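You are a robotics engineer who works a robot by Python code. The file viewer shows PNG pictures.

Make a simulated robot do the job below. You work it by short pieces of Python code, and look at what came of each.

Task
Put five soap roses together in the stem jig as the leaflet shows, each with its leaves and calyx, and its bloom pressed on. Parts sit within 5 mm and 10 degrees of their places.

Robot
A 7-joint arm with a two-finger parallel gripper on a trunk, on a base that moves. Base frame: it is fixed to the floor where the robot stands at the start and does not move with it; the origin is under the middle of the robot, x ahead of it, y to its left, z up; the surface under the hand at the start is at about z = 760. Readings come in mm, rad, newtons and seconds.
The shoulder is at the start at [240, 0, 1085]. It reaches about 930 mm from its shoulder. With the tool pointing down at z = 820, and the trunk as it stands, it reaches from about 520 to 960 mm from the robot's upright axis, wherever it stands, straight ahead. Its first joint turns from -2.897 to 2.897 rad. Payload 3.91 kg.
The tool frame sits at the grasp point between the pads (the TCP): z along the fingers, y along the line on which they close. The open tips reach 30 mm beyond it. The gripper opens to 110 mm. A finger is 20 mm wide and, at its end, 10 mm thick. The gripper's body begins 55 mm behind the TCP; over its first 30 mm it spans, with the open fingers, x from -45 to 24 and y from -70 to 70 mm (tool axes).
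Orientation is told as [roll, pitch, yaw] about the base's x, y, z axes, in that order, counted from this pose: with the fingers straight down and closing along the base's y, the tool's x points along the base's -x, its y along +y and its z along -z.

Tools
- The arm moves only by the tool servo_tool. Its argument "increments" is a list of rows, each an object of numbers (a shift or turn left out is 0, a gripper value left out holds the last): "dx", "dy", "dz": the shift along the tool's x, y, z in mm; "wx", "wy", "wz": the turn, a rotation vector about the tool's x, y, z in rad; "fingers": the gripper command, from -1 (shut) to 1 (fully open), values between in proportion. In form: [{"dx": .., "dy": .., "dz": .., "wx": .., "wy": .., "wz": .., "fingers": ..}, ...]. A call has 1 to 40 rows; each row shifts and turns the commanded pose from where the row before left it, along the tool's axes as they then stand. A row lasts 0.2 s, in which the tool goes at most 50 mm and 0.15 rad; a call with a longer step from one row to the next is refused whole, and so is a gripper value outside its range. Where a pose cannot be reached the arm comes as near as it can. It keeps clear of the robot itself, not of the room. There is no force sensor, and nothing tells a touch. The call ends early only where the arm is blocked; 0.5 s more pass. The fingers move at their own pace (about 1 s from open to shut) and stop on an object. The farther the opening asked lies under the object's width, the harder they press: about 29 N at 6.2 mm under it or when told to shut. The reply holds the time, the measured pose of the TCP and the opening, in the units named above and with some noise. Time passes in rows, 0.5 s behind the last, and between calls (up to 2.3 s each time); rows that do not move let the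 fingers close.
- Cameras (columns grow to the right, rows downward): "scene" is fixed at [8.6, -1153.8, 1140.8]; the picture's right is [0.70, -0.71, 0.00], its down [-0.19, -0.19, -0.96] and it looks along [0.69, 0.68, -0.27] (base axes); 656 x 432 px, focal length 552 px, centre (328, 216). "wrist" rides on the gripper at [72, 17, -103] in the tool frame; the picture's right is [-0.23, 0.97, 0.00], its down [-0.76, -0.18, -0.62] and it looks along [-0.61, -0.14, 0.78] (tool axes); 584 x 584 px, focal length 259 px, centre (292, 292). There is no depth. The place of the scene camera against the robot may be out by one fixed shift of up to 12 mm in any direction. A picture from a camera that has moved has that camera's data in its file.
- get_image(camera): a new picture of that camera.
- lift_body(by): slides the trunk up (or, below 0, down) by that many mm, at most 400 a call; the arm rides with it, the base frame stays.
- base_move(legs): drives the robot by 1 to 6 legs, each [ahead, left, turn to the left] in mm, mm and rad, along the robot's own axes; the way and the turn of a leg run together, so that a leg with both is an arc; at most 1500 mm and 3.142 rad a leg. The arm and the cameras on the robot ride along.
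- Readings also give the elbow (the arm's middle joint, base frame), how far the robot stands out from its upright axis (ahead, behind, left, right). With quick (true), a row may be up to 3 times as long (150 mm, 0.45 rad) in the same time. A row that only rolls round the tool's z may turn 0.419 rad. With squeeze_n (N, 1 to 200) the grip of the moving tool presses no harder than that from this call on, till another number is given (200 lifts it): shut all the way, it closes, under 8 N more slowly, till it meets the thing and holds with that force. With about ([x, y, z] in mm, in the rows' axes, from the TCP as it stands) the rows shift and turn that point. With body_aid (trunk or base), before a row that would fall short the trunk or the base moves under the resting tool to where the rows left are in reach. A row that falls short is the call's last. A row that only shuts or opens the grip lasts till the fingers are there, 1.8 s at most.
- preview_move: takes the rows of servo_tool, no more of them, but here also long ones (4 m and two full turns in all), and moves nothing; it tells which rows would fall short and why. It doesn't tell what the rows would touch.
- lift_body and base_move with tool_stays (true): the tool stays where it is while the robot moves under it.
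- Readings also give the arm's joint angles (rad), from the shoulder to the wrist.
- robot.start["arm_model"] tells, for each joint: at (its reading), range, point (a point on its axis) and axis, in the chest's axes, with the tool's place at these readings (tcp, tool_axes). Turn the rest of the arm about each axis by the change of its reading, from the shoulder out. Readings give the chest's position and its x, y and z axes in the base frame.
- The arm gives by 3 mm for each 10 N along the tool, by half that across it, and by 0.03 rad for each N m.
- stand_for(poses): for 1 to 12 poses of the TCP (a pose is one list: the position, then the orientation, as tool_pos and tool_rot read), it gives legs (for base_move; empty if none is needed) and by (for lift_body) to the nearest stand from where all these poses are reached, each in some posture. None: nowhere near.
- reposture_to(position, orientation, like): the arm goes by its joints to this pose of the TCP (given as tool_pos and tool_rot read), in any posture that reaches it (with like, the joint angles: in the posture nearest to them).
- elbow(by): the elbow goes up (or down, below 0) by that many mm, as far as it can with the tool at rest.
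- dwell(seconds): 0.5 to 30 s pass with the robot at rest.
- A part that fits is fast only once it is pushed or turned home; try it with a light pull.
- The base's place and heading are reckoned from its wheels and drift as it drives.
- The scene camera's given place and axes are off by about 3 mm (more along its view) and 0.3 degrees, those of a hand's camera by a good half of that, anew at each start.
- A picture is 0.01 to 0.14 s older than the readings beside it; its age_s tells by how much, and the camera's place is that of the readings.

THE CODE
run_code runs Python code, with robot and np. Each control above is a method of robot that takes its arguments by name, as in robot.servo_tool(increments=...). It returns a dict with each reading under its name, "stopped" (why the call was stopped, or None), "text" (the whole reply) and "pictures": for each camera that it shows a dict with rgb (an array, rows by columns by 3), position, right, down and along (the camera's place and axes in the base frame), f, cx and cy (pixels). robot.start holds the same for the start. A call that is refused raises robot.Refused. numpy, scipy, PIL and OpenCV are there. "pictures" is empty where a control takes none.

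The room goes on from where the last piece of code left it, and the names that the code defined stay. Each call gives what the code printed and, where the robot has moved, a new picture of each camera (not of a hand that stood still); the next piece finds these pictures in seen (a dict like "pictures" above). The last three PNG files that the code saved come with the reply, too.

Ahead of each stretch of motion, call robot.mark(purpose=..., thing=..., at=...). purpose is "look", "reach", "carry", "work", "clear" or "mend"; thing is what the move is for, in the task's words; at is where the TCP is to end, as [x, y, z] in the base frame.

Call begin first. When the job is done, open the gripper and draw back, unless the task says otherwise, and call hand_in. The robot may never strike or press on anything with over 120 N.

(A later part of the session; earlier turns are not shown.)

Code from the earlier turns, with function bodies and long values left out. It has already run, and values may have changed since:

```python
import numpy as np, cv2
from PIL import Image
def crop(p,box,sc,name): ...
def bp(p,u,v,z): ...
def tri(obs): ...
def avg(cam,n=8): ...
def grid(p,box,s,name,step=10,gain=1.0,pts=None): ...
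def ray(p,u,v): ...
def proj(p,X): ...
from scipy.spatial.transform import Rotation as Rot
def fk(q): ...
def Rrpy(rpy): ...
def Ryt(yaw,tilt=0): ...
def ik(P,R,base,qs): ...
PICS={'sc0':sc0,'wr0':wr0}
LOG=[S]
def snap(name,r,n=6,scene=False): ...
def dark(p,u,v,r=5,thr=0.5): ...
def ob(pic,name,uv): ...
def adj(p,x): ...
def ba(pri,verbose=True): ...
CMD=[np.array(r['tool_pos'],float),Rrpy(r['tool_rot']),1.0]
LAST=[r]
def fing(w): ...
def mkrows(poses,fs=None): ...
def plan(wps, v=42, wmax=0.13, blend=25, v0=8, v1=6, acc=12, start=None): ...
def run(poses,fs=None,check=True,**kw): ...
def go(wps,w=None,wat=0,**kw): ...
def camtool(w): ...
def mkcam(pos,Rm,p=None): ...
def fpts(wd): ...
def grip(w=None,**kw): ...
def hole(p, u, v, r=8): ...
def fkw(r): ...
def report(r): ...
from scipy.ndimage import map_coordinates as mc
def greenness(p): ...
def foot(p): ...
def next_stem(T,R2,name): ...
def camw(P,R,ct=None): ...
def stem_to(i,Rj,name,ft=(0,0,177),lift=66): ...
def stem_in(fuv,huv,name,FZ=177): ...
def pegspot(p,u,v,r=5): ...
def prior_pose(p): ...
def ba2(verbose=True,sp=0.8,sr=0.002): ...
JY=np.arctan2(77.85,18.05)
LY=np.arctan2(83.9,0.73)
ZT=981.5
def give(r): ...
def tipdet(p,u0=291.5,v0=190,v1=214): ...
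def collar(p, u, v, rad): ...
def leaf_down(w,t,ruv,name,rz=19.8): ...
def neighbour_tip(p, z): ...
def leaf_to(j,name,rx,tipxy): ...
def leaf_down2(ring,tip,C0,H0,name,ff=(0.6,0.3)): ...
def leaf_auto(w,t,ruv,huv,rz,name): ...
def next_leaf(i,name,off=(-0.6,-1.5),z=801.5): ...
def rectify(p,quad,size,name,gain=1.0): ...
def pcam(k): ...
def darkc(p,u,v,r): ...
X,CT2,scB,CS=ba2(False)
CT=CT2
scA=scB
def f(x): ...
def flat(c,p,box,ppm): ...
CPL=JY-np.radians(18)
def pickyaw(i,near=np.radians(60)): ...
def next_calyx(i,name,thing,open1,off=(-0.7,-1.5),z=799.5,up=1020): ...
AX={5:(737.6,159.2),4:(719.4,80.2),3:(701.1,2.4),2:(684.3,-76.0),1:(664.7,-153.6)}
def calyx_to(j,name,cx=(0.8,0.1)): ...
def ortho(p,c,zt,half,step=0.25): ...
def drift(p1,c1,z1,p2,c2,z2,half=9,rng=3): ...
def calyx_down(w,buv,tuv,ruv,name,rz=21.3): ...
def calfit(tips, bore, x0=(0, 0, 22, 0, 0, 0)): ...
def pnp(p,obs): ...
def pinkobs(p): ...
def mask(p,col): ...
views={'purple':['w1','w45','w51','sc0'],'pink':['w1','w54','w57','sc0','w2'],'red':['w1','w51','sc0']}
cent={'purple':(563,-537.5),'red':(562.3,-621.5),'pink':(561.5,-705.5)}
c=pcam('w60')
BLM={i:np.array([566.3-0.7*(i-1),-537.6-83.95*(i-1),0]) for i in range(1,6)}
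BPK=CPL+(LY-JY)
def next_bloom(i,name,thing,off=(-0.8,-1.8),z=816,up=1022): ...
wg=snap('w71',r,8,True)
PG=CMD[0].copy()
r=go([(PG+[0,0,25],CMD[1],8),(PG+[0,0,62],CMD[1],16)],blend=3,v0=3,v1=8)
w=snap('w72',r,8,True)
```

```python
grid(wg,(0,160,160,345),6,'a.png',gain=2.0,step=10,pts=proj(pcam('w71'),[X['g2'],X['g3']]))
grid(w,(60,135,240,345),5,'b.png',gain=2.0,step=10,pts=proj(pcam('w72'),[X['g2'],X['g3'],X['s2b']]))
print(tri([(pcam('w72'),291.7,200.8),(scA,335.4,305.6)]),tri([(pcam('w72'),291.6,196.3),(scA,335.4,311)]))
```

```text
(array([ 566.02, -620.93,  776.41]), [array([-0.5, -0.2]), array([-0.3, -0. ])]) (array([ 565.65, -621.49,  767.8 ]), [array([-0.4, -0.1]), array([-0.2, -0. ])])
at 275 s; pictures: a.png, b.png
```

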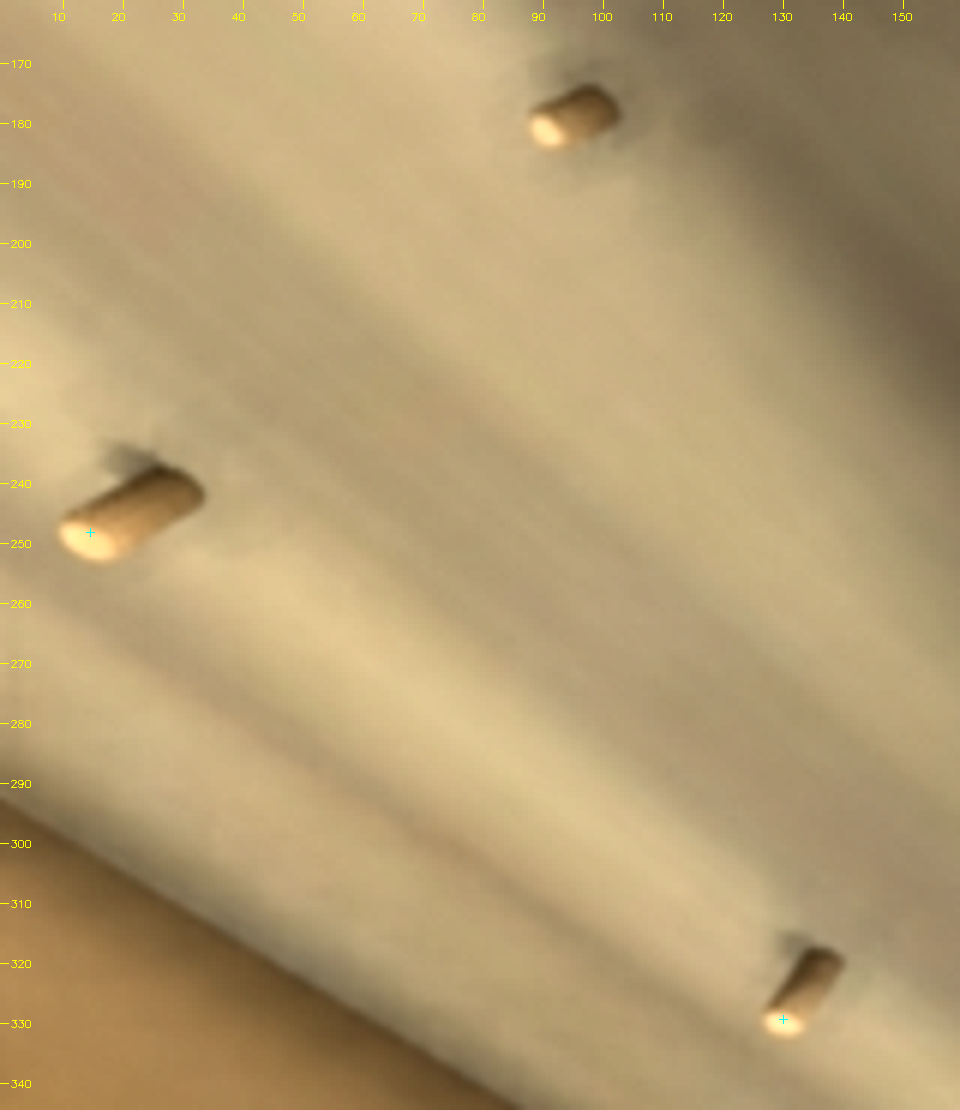

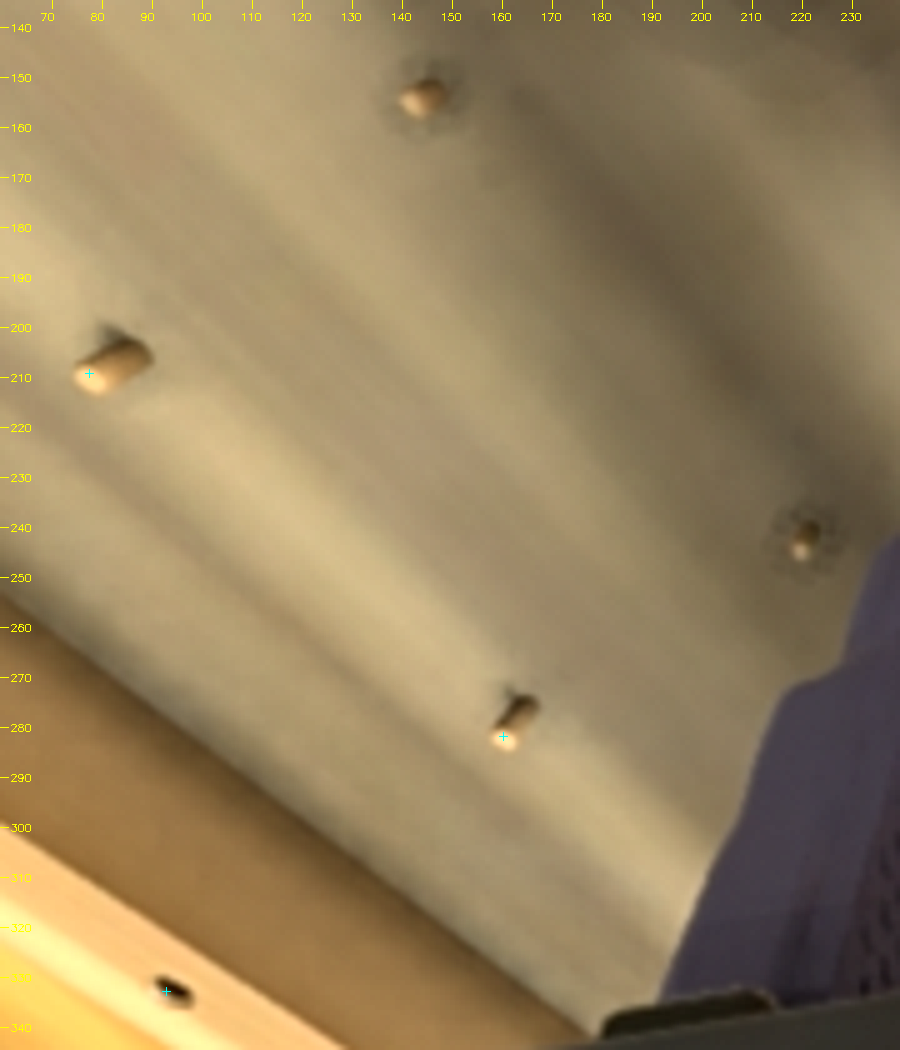

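```python
grid(PICS['w72'],(192,140,392,340),4,'a.png',gain=1.6)
grid(PICS['w71'],(192,140,392,340),4,'b.png',gain=1.6)
s=avg('scene',6); Image.fromarray(s['rgb']).resize((1312,864),Image.BICUBIC).save('c.png')
```

```text
at 275 s; pictures: a.png, b.png, c.png
```

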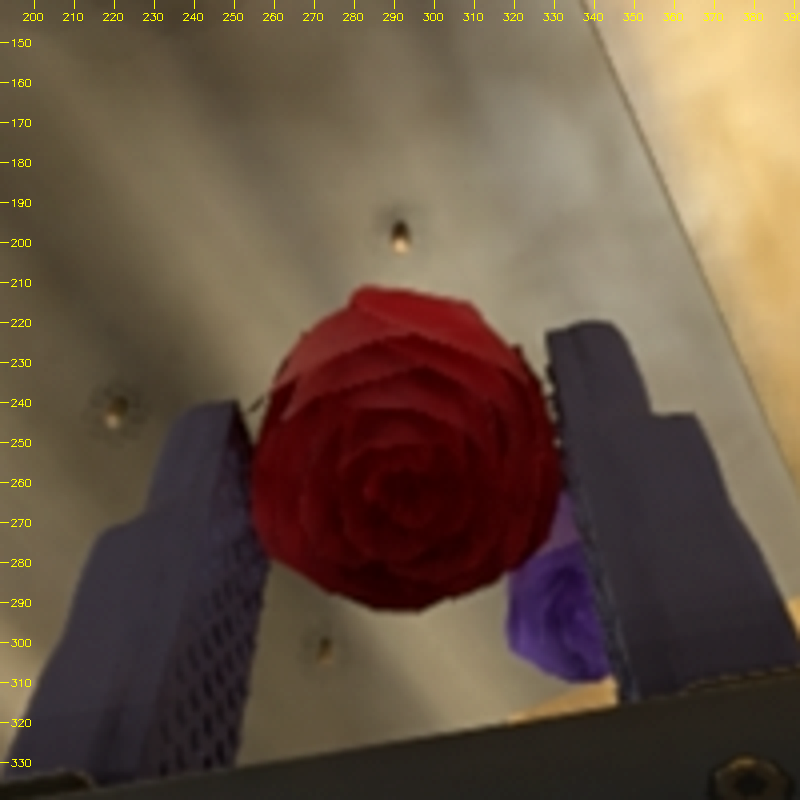

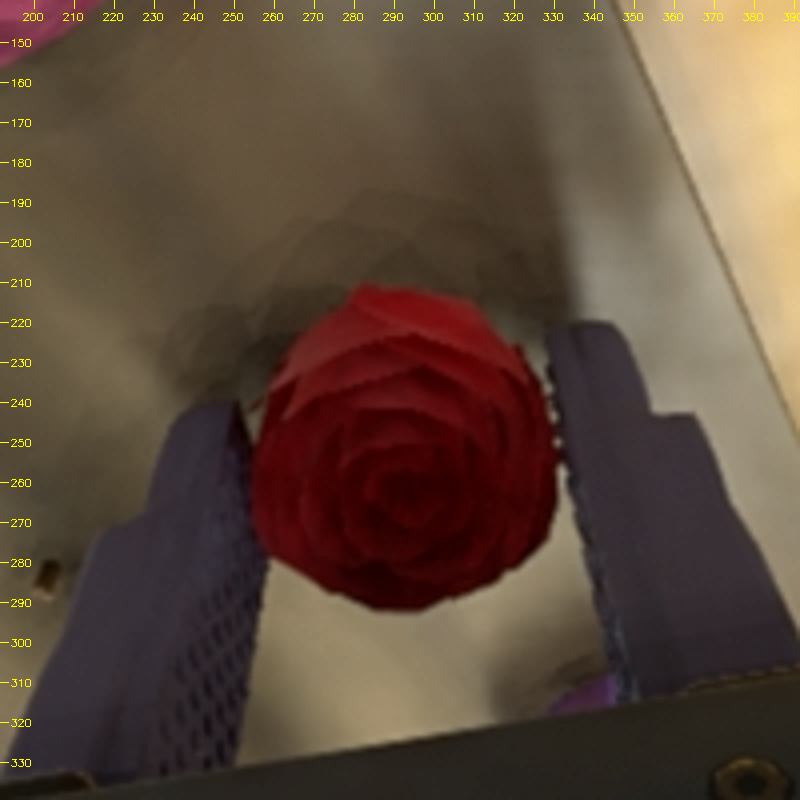

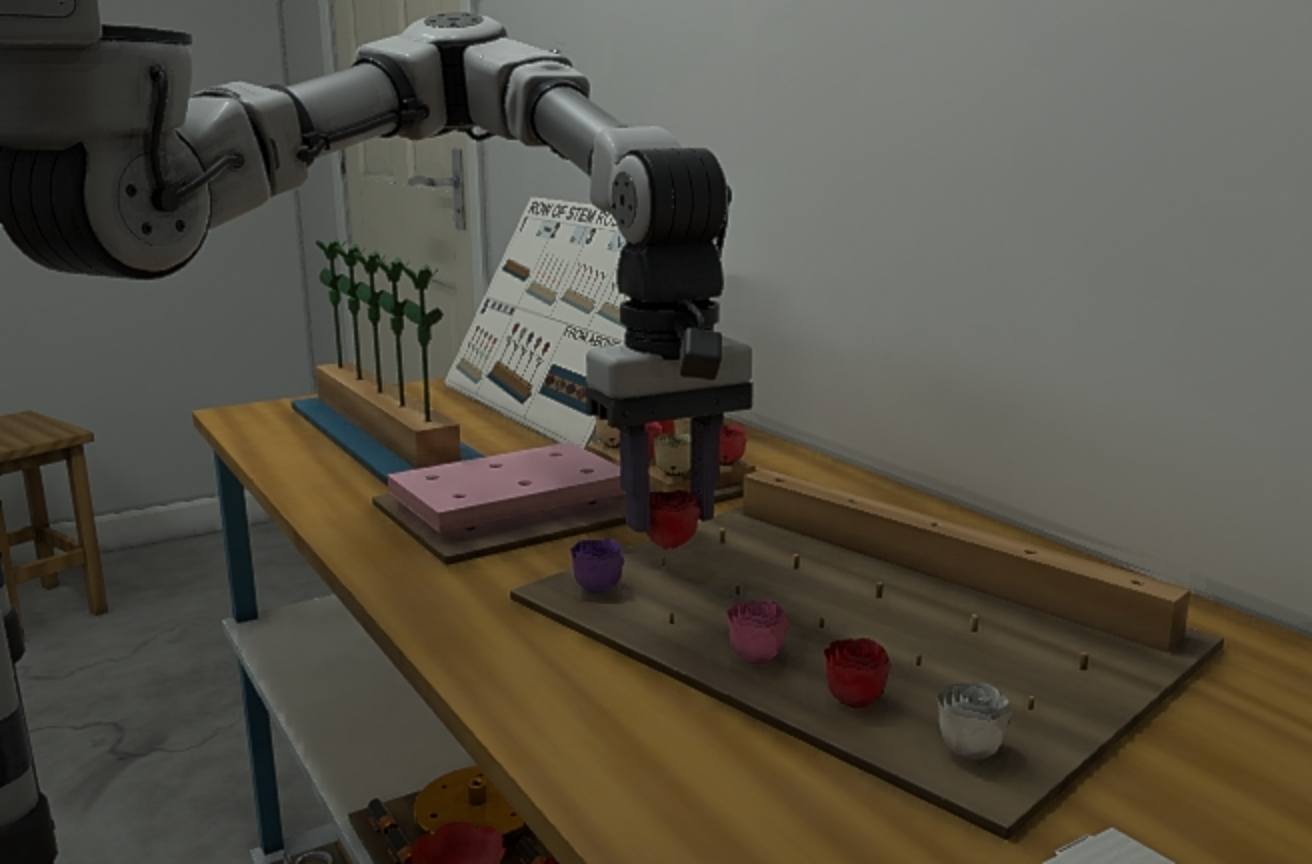

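```python
print({k:np.round(v,1).tolist() for k,v in X.items()})
for k in ['w70','w71','w72']:
    P,R=prior_pose(PICS[k]); print(k,P,Rot.from_matrix(Ryt(BPK).T@R).as_rotvec())
Image.fromarray(PICS['w71']['rgb']).resize((1168,1168),Image.BICUBIC).save('a.png')
Image.fromarray(PICS['w72']['rgb']).resize((1168,1168),Image.BICUBIC).save('b.png')
```

```text
{'c1': [639.0, -526.4, 778.6], 'c2': [641.1, -591.6, 778.4], 'c3': [639.6, -706.0, 778.0], 'c4': [654.0, -787.1, 778.8], 'c5': [648.8, -858.1, 779.3], 'g1': [716.7, -538.8, 780.1], 'g2': [715.8, -622.8, 780.2], 'g3': [715.0, -707.2, 779.8], 'g4': [714.3, -791.0, 780.6], 'g5': [713.4, -875.0, 780.8], 'j1': [666.7, -150.8, 816.3], 'j2': [684.6, -72.8, 816.6], 'j3': [702.7, 5.0, 816.2], 'j4': [720.7, 82.8, 816.7], 'j5': [739.5, 161.0, 814.6], 'l1': [716.9, -538.6, 781.3], 'l2': [715.7, -622.7, 781.9], 'l3': [715.2, -706.4, 781.7], 'l4': [714.2, -790.3, 781.8], 'l5': [713.3, -874.2, 781.8], 'p1': [589.5, -272.2, 797.6], 'p2': [575.7, -336.9, 798.2], 'p3': [656.1, -286.7, 797.9], 'p4': [642.2, -350.9, 798.0], 'p5': [723.0, -300.4, 798.4], 'p6': [709.0, -365.7, 797.9], 'rk1': [813.1, -507.5, 805.6], 'rk2': [782.1, -507.2, 808.5], 'rk2b': [782.7, -507.4, 770.8], 's1b': [796.6, -539.4, 808.4], 's1c': [797.3, -539.8, 901.7], 's1t': [796.2, -539.2, 979.3], 's2b': [795.7, -623.7, 809.0], 's2c': [796.4, -624.4, 901.8], 's2t': [796.1, -623.5, 978.7], 's3b': [794.9, -707.7, 808.9], 's4b': [794.3, -792.0, 808.6], 's5b': [793.7, -875.8, 808.3], 'tc': [836.9, -488.4, 764.8], 'tc2': [518.0, -485.7, 764.8], 'tc3': [513.9, -924.0, 766.3]}
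w70 [ 565.65 -620.87  817.67] [0.   0.   0.01]
w71 [ 565.62 -620.89  817.76] [0.   0.   0.01]
w72 [ 565.69 -619.47  879.92] [0.   0.   0.01]
at 275 s; pictures: a.png, b.png
```

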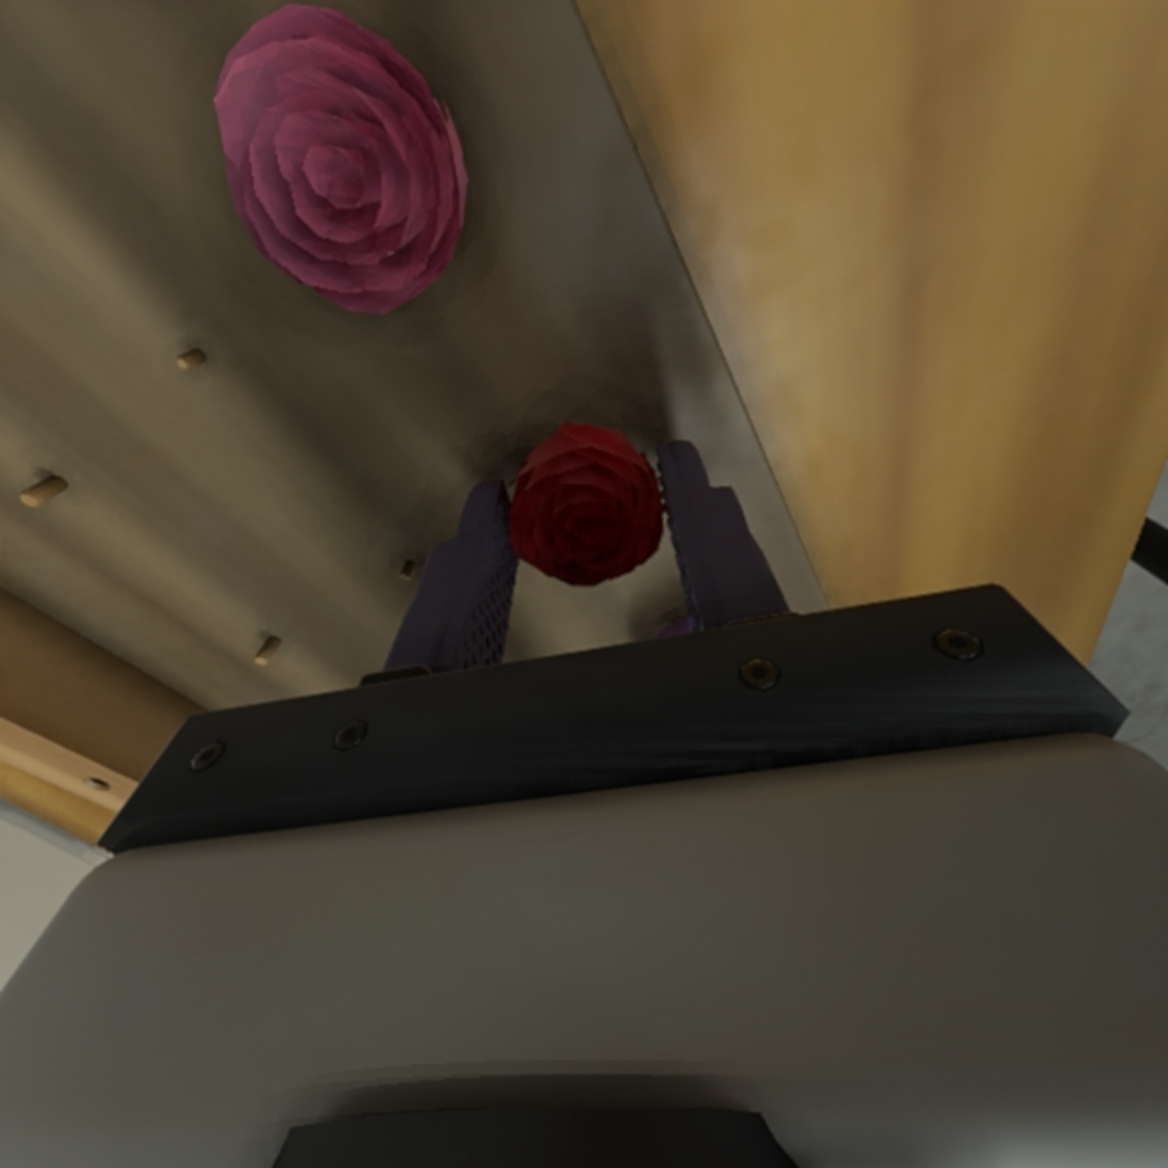

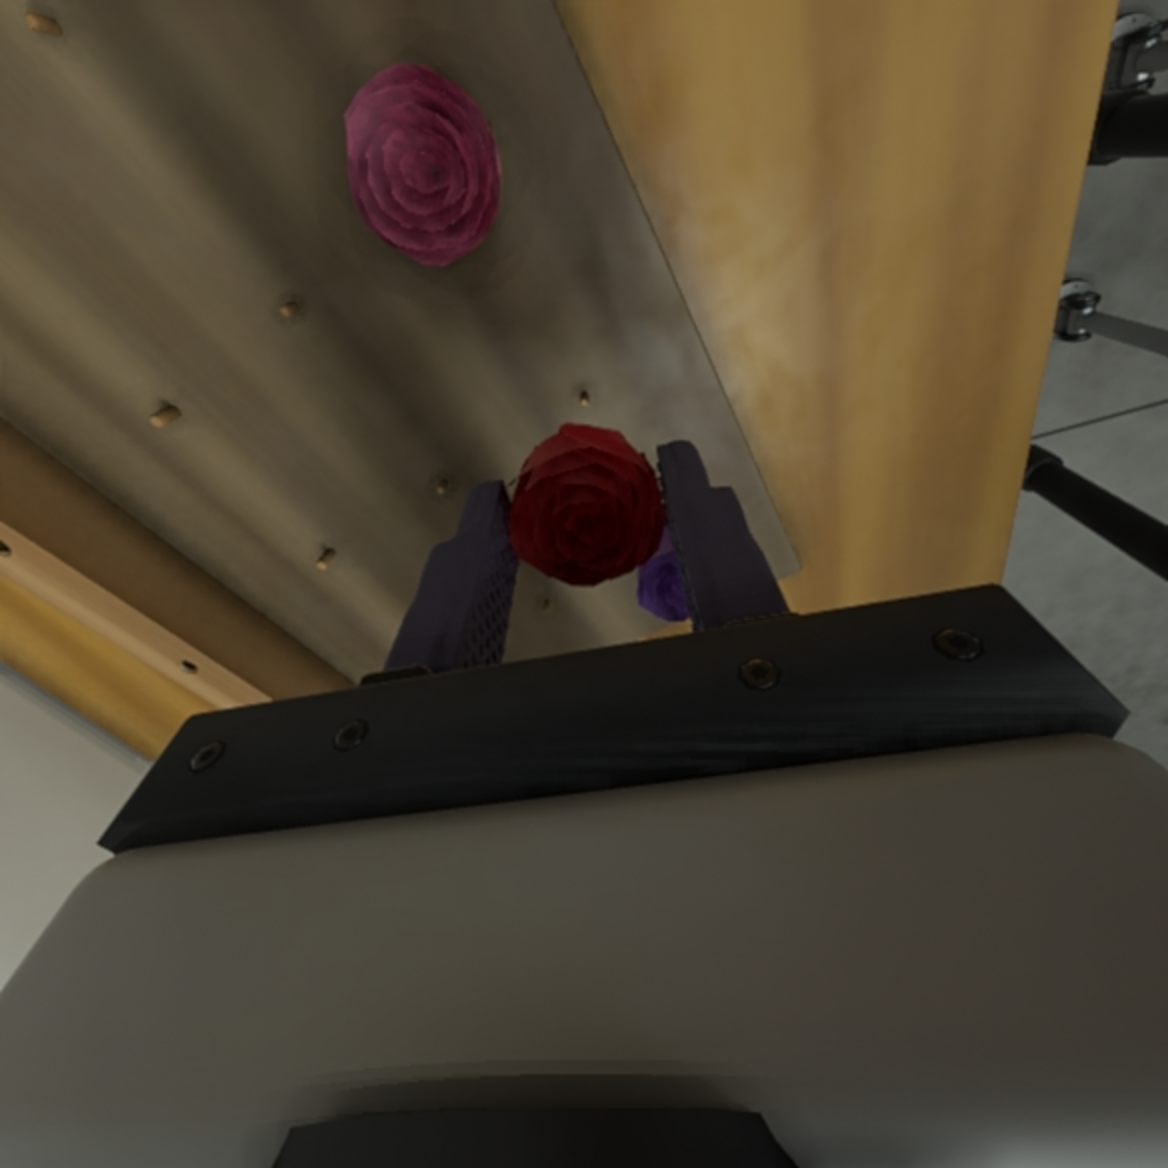

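```python
grid(PICS['w71'],(0,160,220,345),5,'a.png',gain=1.6)
grid(PICS['w72'],(60,130,310,300),5,'b.png',gain=1.6)
z1,z2=817.76,879.9
for nm,u1,u2,zz in [('g3',(14.2,249.6),(78,209.8),780.2),('g2',(130,330),(160.6,282.3),780.2),('cp3',(90.6,181.3),(142.7,155),776.4),('cp2',(202.5,286),(220.3,243.3),776.4)]:
    a=bp(CT,*u1,z1-zz); b=bp(CT,*u2,z2-zz); print(nm,a,b,b-a)
print(bp(CT,291.7,200.8,z2-776.4))
```

```text
g3 [  32.99 -168.67   37.56] [  34.2  -168.45   99.7 ] [ 1.22  0.22 62.14]
g2 [ -47.03 -142.67   37.56] [ -46.11 -142.58   99.7 ] [ 0.91  0.1  62.14]
cp3 [ 56.61 -97.57  41.36] [ 57.42 -97.15 103.5 ] [ 0.81  0.41 62.14]
cp2 [-22.1  -70.03  41.36] [-21.49 -70.69 103.5 ] [ 0.61 -0.66 62.14]
[  0.84  -0.17 103.5 ]
at 275 s; pictures: a.png, b.png
```

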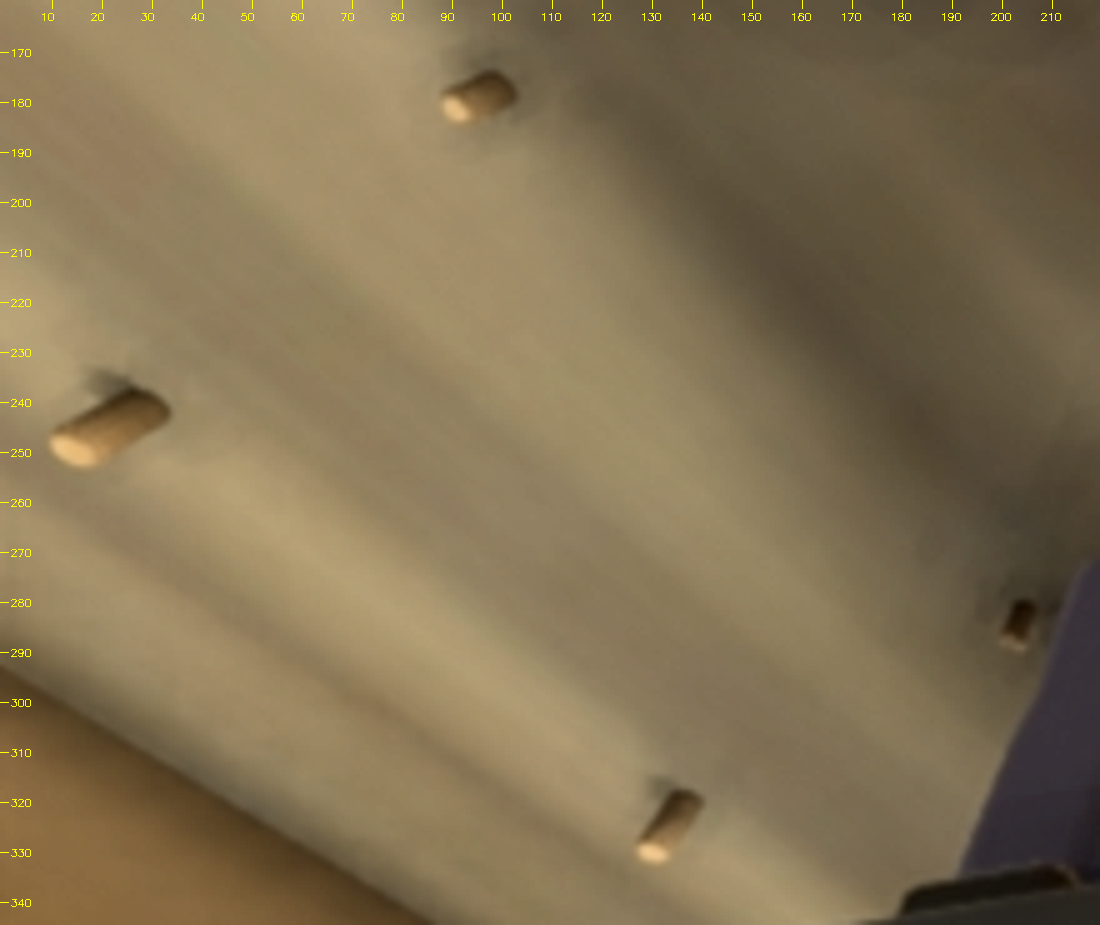

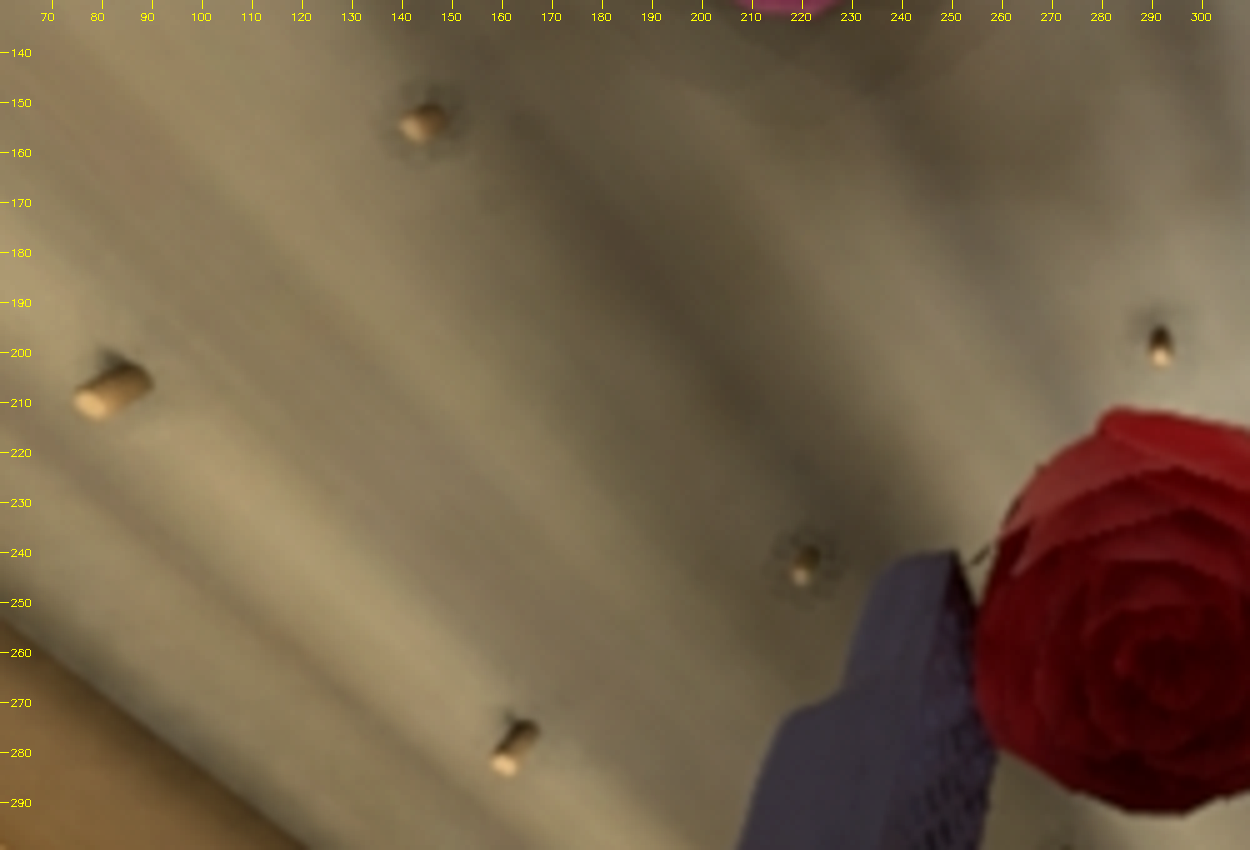

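```python
def bloom_to(j,name,cx=(0.0,-0.1),zh=1083,xy=None):
    P0=CMD[0].copy(); R0_=CMD[1]; Rj=Ryt(CPL)
    a=AX[j] if xy is None else xy
    T=np.array([a[0],a[1],zh])-Rj@[cx[0],cx[1],0]
    robot.mark(purpose='carry',thing='bloom',at=[float(T[0]),float(T[1]),1017])
    r=go([(P0+[2,14,45],R0_),([650,-235,zh-4],Rj),(T+[-9 if j>1 else -2,-36 if j>1 else -25,3],Rj),(T,Rj)],blend=25)
    w=snap(name,r,10,True)
    grid(w,(242,150,342,300),7,'a.png',gain=1.6,step=10)
    grid(w,(272,180,312,220),20,'b.png',gain=2.2,step=5)
    grid(PICS[name+'s'],(145,70,235,190),9,'c.png',gain=1.7)
    return w
w=bloom_to(5,'w73'); print(give(LAST[0]))
```

```text
t 279.7 cmd [ 737.51  159.25 1083.  ] grip 42.1 | meas-cmd [2.69 1.75 3.  ] [ 1.  1. -3.] | fk-cmd [3.12 0.84 3.44] [ 0. -1. -4.] | q [-1.428, 1.854, 1.475, 0.665, 1.466, 1.85, 2.621] zc 1084.5 
3.435132337687037
at 280 s; pictures: scene, wrist, a.png, b.png, c.png
```

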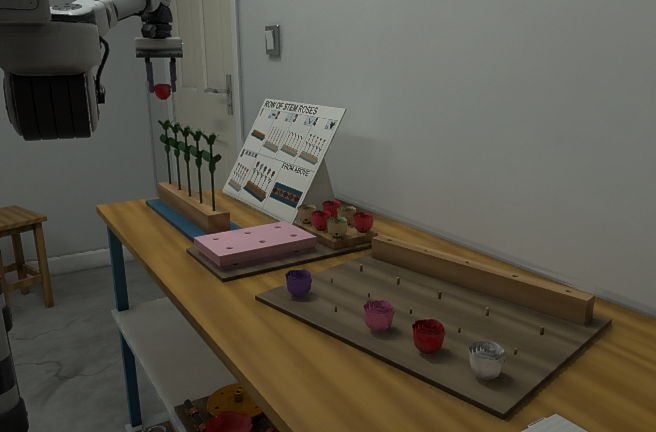

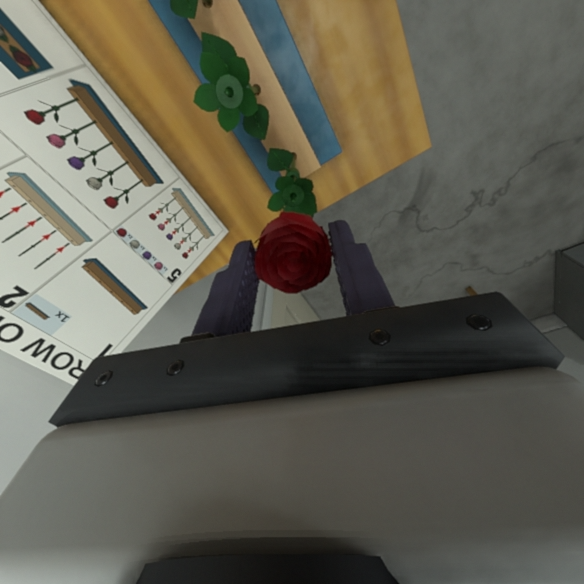

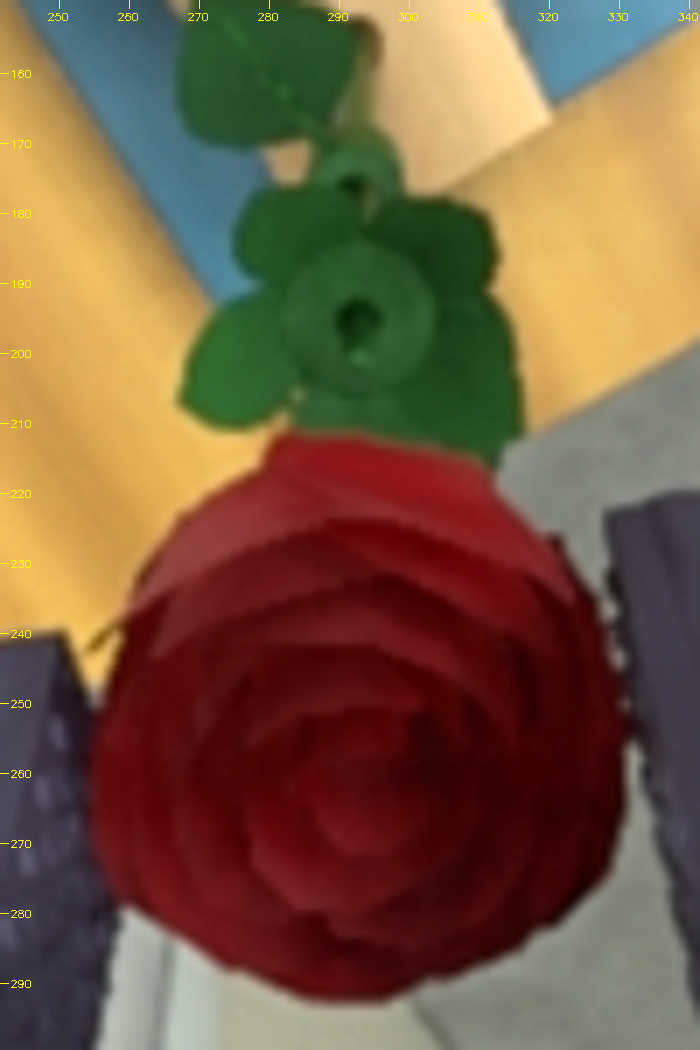

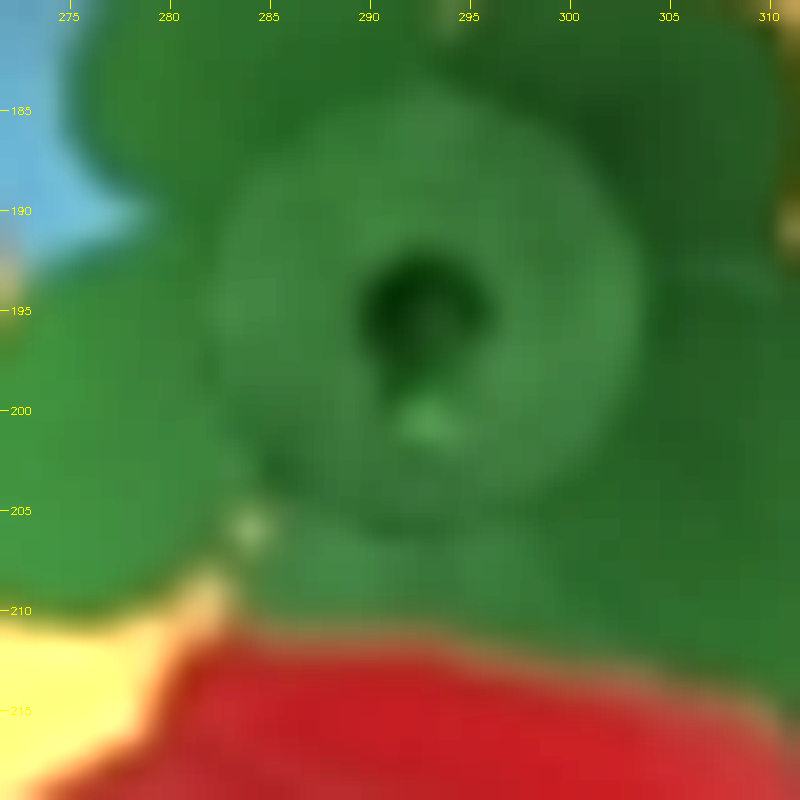

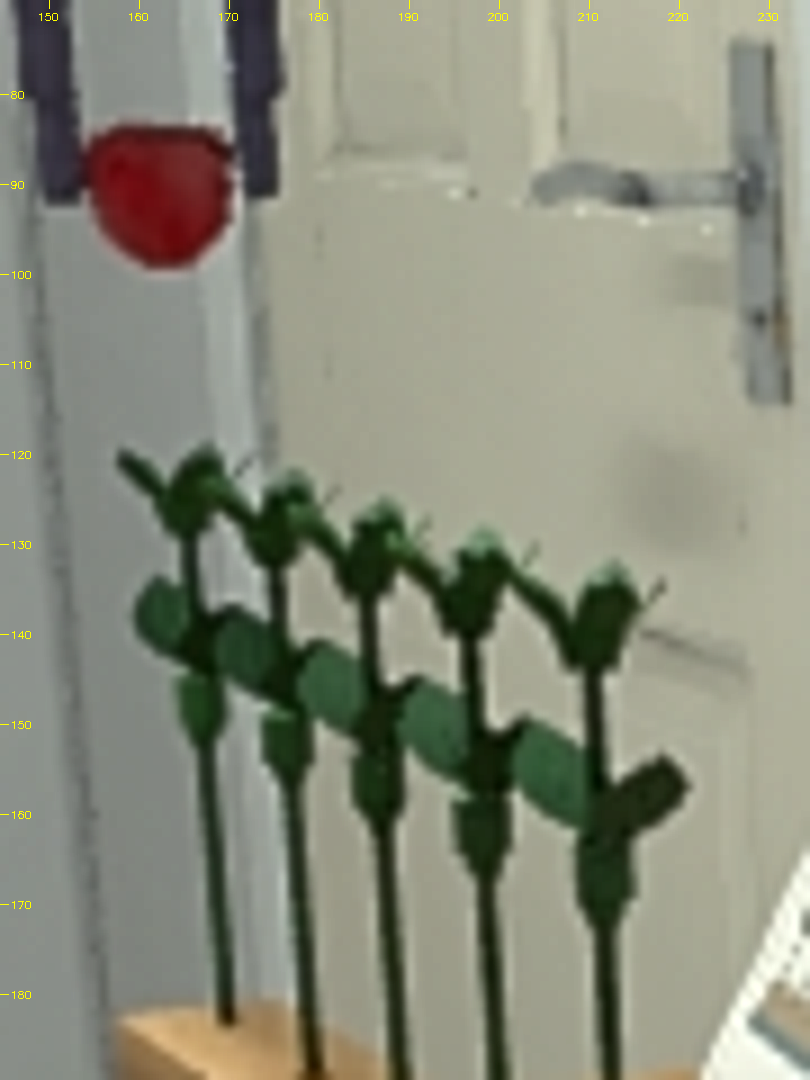

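```python
r=robot.get_image(camera='wrist'); print(r['text'][:900])
w=PICS['w73']
print(prior_pose(w)[0])
grid(w,(150,0,350,230),5,'a.png',gain=1.5)
for z in (1083.5,1086):
    print(z,'tip',bp(CT,292.9,200.9,z-ZT),'hub',bp(CT,292.8,195.0,z-969.5),'ring',bp(CT,292.3,174.8,z-918.6),'hole',bp(CT,292.5,156,z-816.4))
for r_ in LOG[-30:]:
    print(np.round(r_['tool_pos'],1), np.round(r_['chest position'],1), round(r_['grip_width'],1))
```

```text
taken
[ 740.17  161.44 1085.37]
1083.5 tip [  1.06   0.85 102.  ] hub [  1.75   0.97 114.  ] ring [  4.54   1.31 164.9 ] hole [  1.37   1.05 267.1 ]
1086 tip [  0.21   0.67 104.5 ] hub [  0.95   0.8  116.5 ] ring [  3.92   1.17 167.4 ] hole [  0.89   0.95 269.6 ]
[ 641.  -705.7  799.2] [ 199.4 -322.1 1088.1] 55.6
[ 640.8 -706.1  801.9] [ 199.3 -322.1 1088.1] 44.8
[ 703.4    6.3 1042.3] [ 200.6 -322.  1084.9] 44.8
[ 704.2    4.7 1018.1] [ 200.6 -321.9 1084.9] 44.8
[ 703.3    5.3 1008.2] [ 200.6 -322.  1084.9] 44.8
[703.    4.4 992.9] [ 200.1 -322.2 1085.1] 44.8
[703.1   3.8 988.9] [ 200.5 -322.  1084.8] 56.2
[ 654.9 -786.8  800.6] [ 200.6 -322.  1084.7] 56.2
[ 654.7 -786.3  800.8] [ 200.6 -322.  1084.7] 44.7
[ 687.5  -72.6 1044.8] [ 200.6 -322.  1084.9] 44.4
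[ 685.5  -73.2 1016.7] [ 200.  -322.2 1084. ] 44.4
[ 685.2  -71.9 1008.5] [ 199.9 -322.2 1084.1] 44.4
[685.4 -73.  992.4] [ 199.7 -322.4 1084. ] 44.5
[685.6 -72.2 989.9] [ 200.  -322.2 1083.7] 55.7
[ 648.  -857.7  801.1] [ 200.2 -322.2 1083.7] 55.7
[ 648.  -857.6  801.2] [ 200.2 -322.2 1083.7] 44.8
[ 667.2 -151.5 1044.9] [ 198.6 -321.9 1082.9] 44.7
[ 666.5 -150.4 1017. ] [ 198.6 -322.  1082.9] 44.7
[ 665.5 -153.  1011.2] [ 198.5 -322.  1082.9] 44.7
[ 664.9 -151.5 1022.8] [ 198.6 -322.  1082.9] 44.5
[ 677.3 -143.3 1021.8] [ 202.1 -321.4 1086.2] 44.4
[ 676.4 -144.2 1014.1] [ 202.  -321.4 1086.2] 44.4
[ 676.1 -145.8 1014.3] [ 202.  -321.4 1086.2] 44.4
[ 675.2 -145.8 1004.8] [ 202.  -321.4 1086.2] 44.4
[ 669.1 -149.5  992.3] [ 200.3 -321.1 1087.5] 44.4
[ 668.3 -150.2  989. ] [ 200.8 -321.  1087.2] 62.0
[ 565.7 -621.4  818.3] [ 200.  -322.3 1086. ] 62.0
[ 565.7 -621.4  818.4] [ 200.  -322.3 1086. ] 42.1
[ 566.  -619.8  880.1] [ 200.  -322.3 1086. ] 42.1
[ 740.2  161.  1086. ] [ 199.2 -321.2 1084.5] 42.1
at 280 s; pictures: a.png
```

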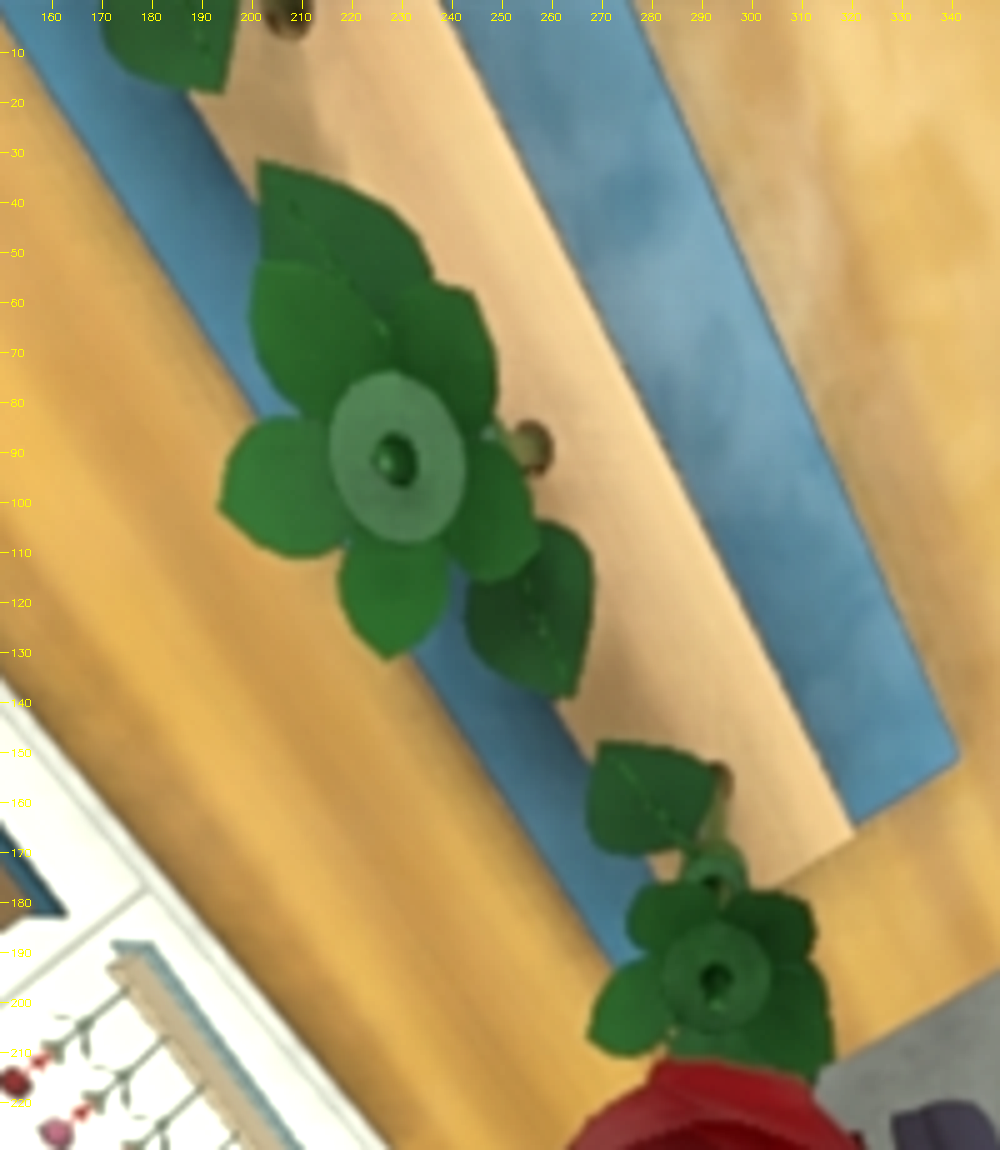

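```python
def zact(w): 
    return 0.5*(prior_pose(w)[0][2]+w['T'][0][2])
def bloom_low(w,tuv,ruv,name,sock=(0,-0.1),zl=1033.5):
    P,R=CMD[0].copy(),CMD[1]; z=zact(w)
    tip=bp(CT,*tuv,z-ZT); rg=bp(CT,*ruv,z-918.6); d=tip-[sock[0],sock[1],0]; d[2]=0; print('z',z,'tip',tip,'ring',rg,'shift',d)
    T=P+R@d; T[2]=zl
    r=go([(T+[0,0,14],R,16),(T,R,9)],blend=6,v1=4)
    w2=snap(name,r,10,True); z2=zact(w2)
    grid(w2,(242,150,342,300),7,'a.png',gain=1.6,step=10,pts=[proj(CT,[*(rg-d)[:2],z2-918.6])])
    grid(PICS[name+'s'],(145,85,215,155),12,'c.png',gain=1.7)
    o=np.hstack([ortho(w,rg,z-918.6,16),ortho(w2,rg-d,z2-918.6,16)])
    Image.fromarray(np.clip(o*1.8,0,255).astype(np.uint8)).resize((o.shape[1]*4,o.shape[0]*4),Image.BICUBIC).save('b.png')
    print('z2',z2,'give',give(r))
    return w2,rg,d,z,z2
w2,rg,d,z,z2=bloom_low(PICS['w73'],(292.9,200.9),(292.3,176),'w74')
```

```text
z 1085.6836931717176 tip [  0.31   0.69 104.18] ring [  2.91   0.93 167.08] shift [0.31 0.79 0.  ]
t 281.3 cmd [ 736.68  159.39 1033.5 ] grip 42.1 | meas-cmd [4.02 1.31 1.3 ] [ 1.  1. -3.] | fk-cmd [3.66 0.53 1.74] [ 0. -1. -6.] | q [-1.494, 1.782, 1.485, 0.806, 1.475, 1.777, 2.557] zc 1084.5 
z2 1034.8926168670891 give 1.735743894938878
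at 281 s; pictures: scene, wrist, a.png, c.png, b.png
```

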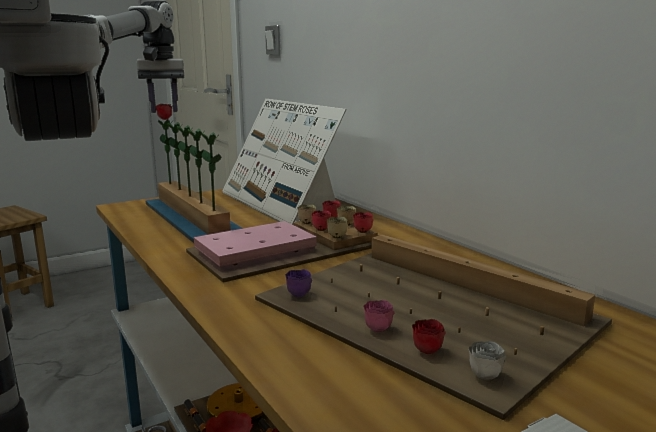

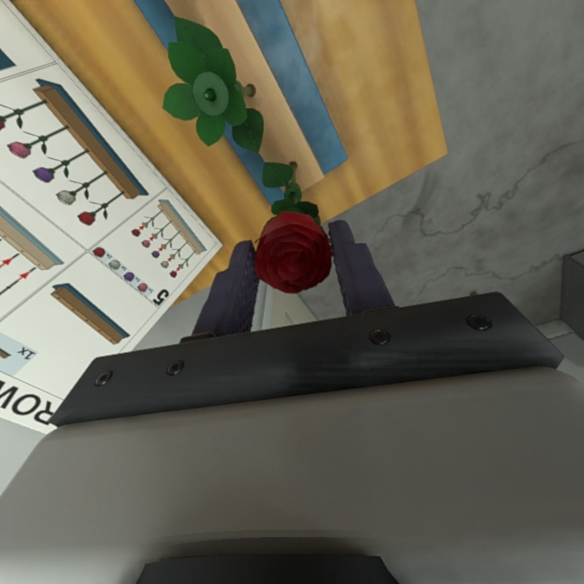

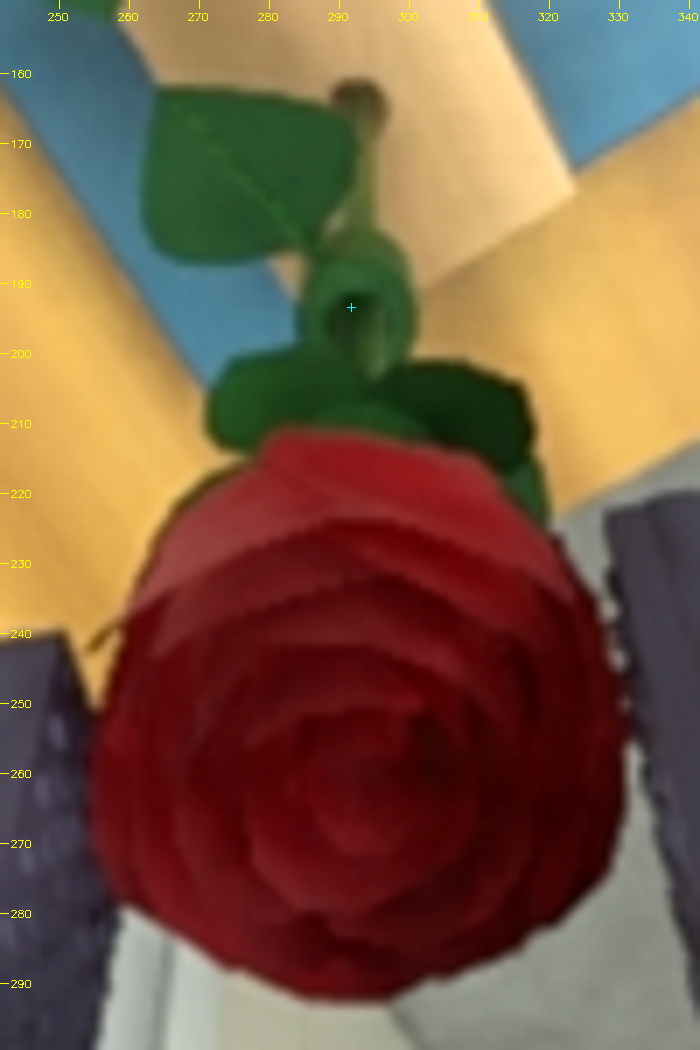

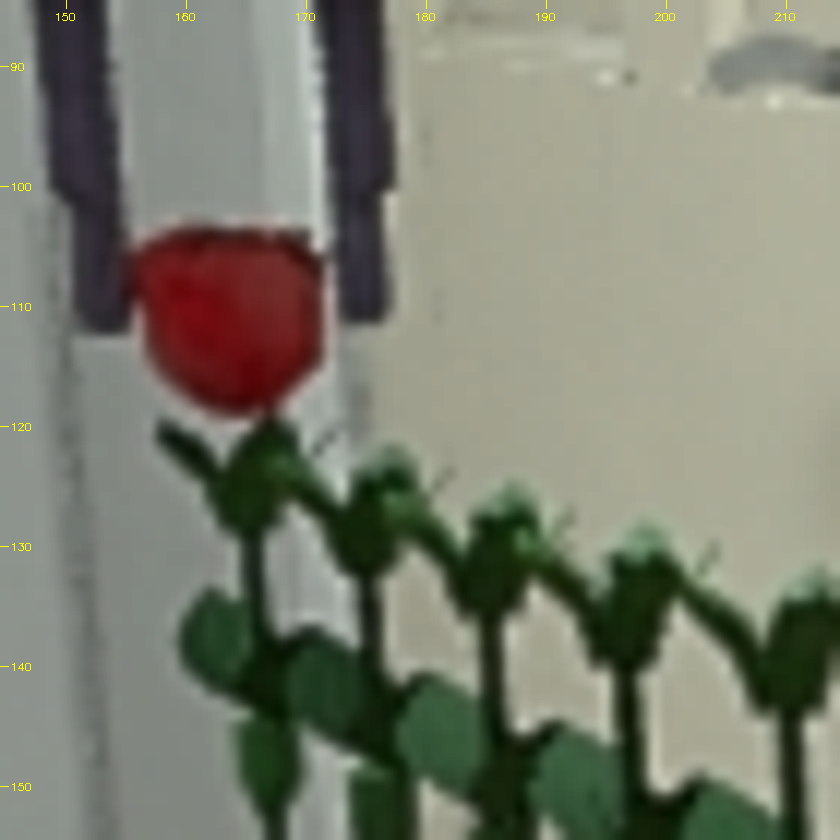

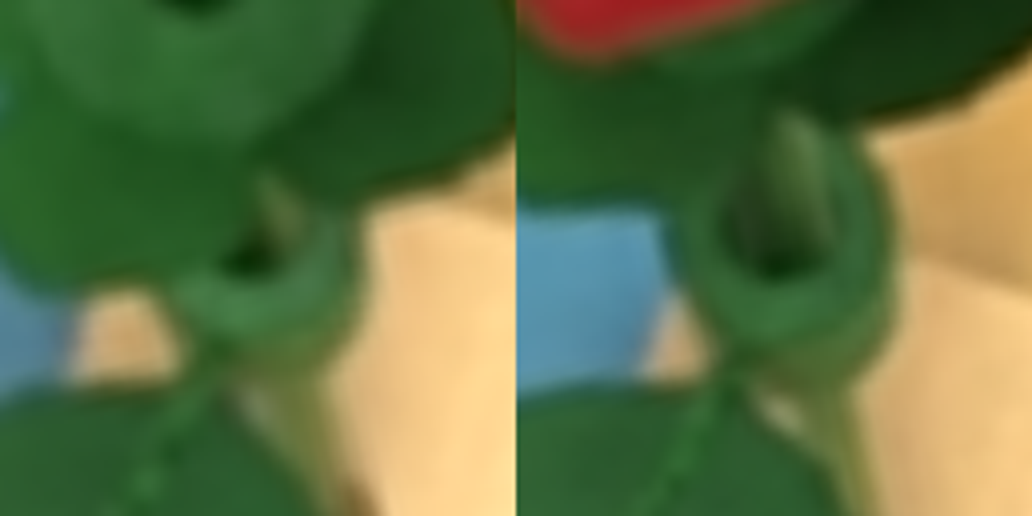

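```python
w=PICS['w73']
def drifts(w,w2,d,z,z2,feats):
    out=[]
    for nm,uv,zz,half in feats:
        c=bp(CT,*uv,z-zz); e,q=drift(w,c,z-zz,w2,c-d,z2-zz,half=half,rng=3); print(nm,np.round(c,1),e[:2],round(q,3)); out.append(e)
    return out
o=drifts(w,w2,d,z,z2,[('hub4',(229,91),969.5,11),('hole4',(256.5,89),816.4,6),('ringfront',(292.3,172.5),918.6,4),('leaf',(276,158),935,13),('hole5',(294,154),816.4,4),('corner',(320.5,165),816.4,8)])
grid(w2,(272,180,312,220),20,'b.png',gain=2.2,step=5,pts=[proj(CT,[0,-0.1,z2-918.6]),proj(CT,[0,-0.1,z2-969.5])])
a=np.linspace(0,2*np.pi,24,endpoint=False)
grid(w2,(272,180,312,220),20,'b.png',gain=2.2,step=5,pts=list(proj(CT,np.c_[9.1*np.cos(a),9.1*np.sin(a)-0.1,0*a+z2-969.5]))+list(proj(CT,np.c_[6.5*np.cos(a),6.5*np.sin(a)-0.1,0*a+z2-918.6])))
grid(w,(272,165,312,210),20,'a.png',gain=2.2,step=5,pts=list(proj(CT,np.c_[9.1*np.cos(a)+1.0,9.1*np.sin(a)+0.8,0*a+z-969.5]))+list(proj(CT,np.c_[6.5*np.cos(a)+1,6.5*np.sin(a)+0.8,0*a+z-918.6])))
```

```text
hub4 [ 77.9 -25.4 116.2] [0.   0.75] 0.961
hole4 [ 77.1 -23.3 269.3] [0.5  0.75] 0.927
ringfront [  6.1   1.7 167.1] [0.25 1.  ] 0.953
leaf [ 25.1  -8.8 150.7] [0.25 1.25] 0.919
hole5 [  2.8   3.4 269.3] [0.25 1.  ] 0.991
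corner [-18.   34.7 269.3] [1.25 0.5 ] 0.983
at 281 s; pictures: b.png, a.png
```

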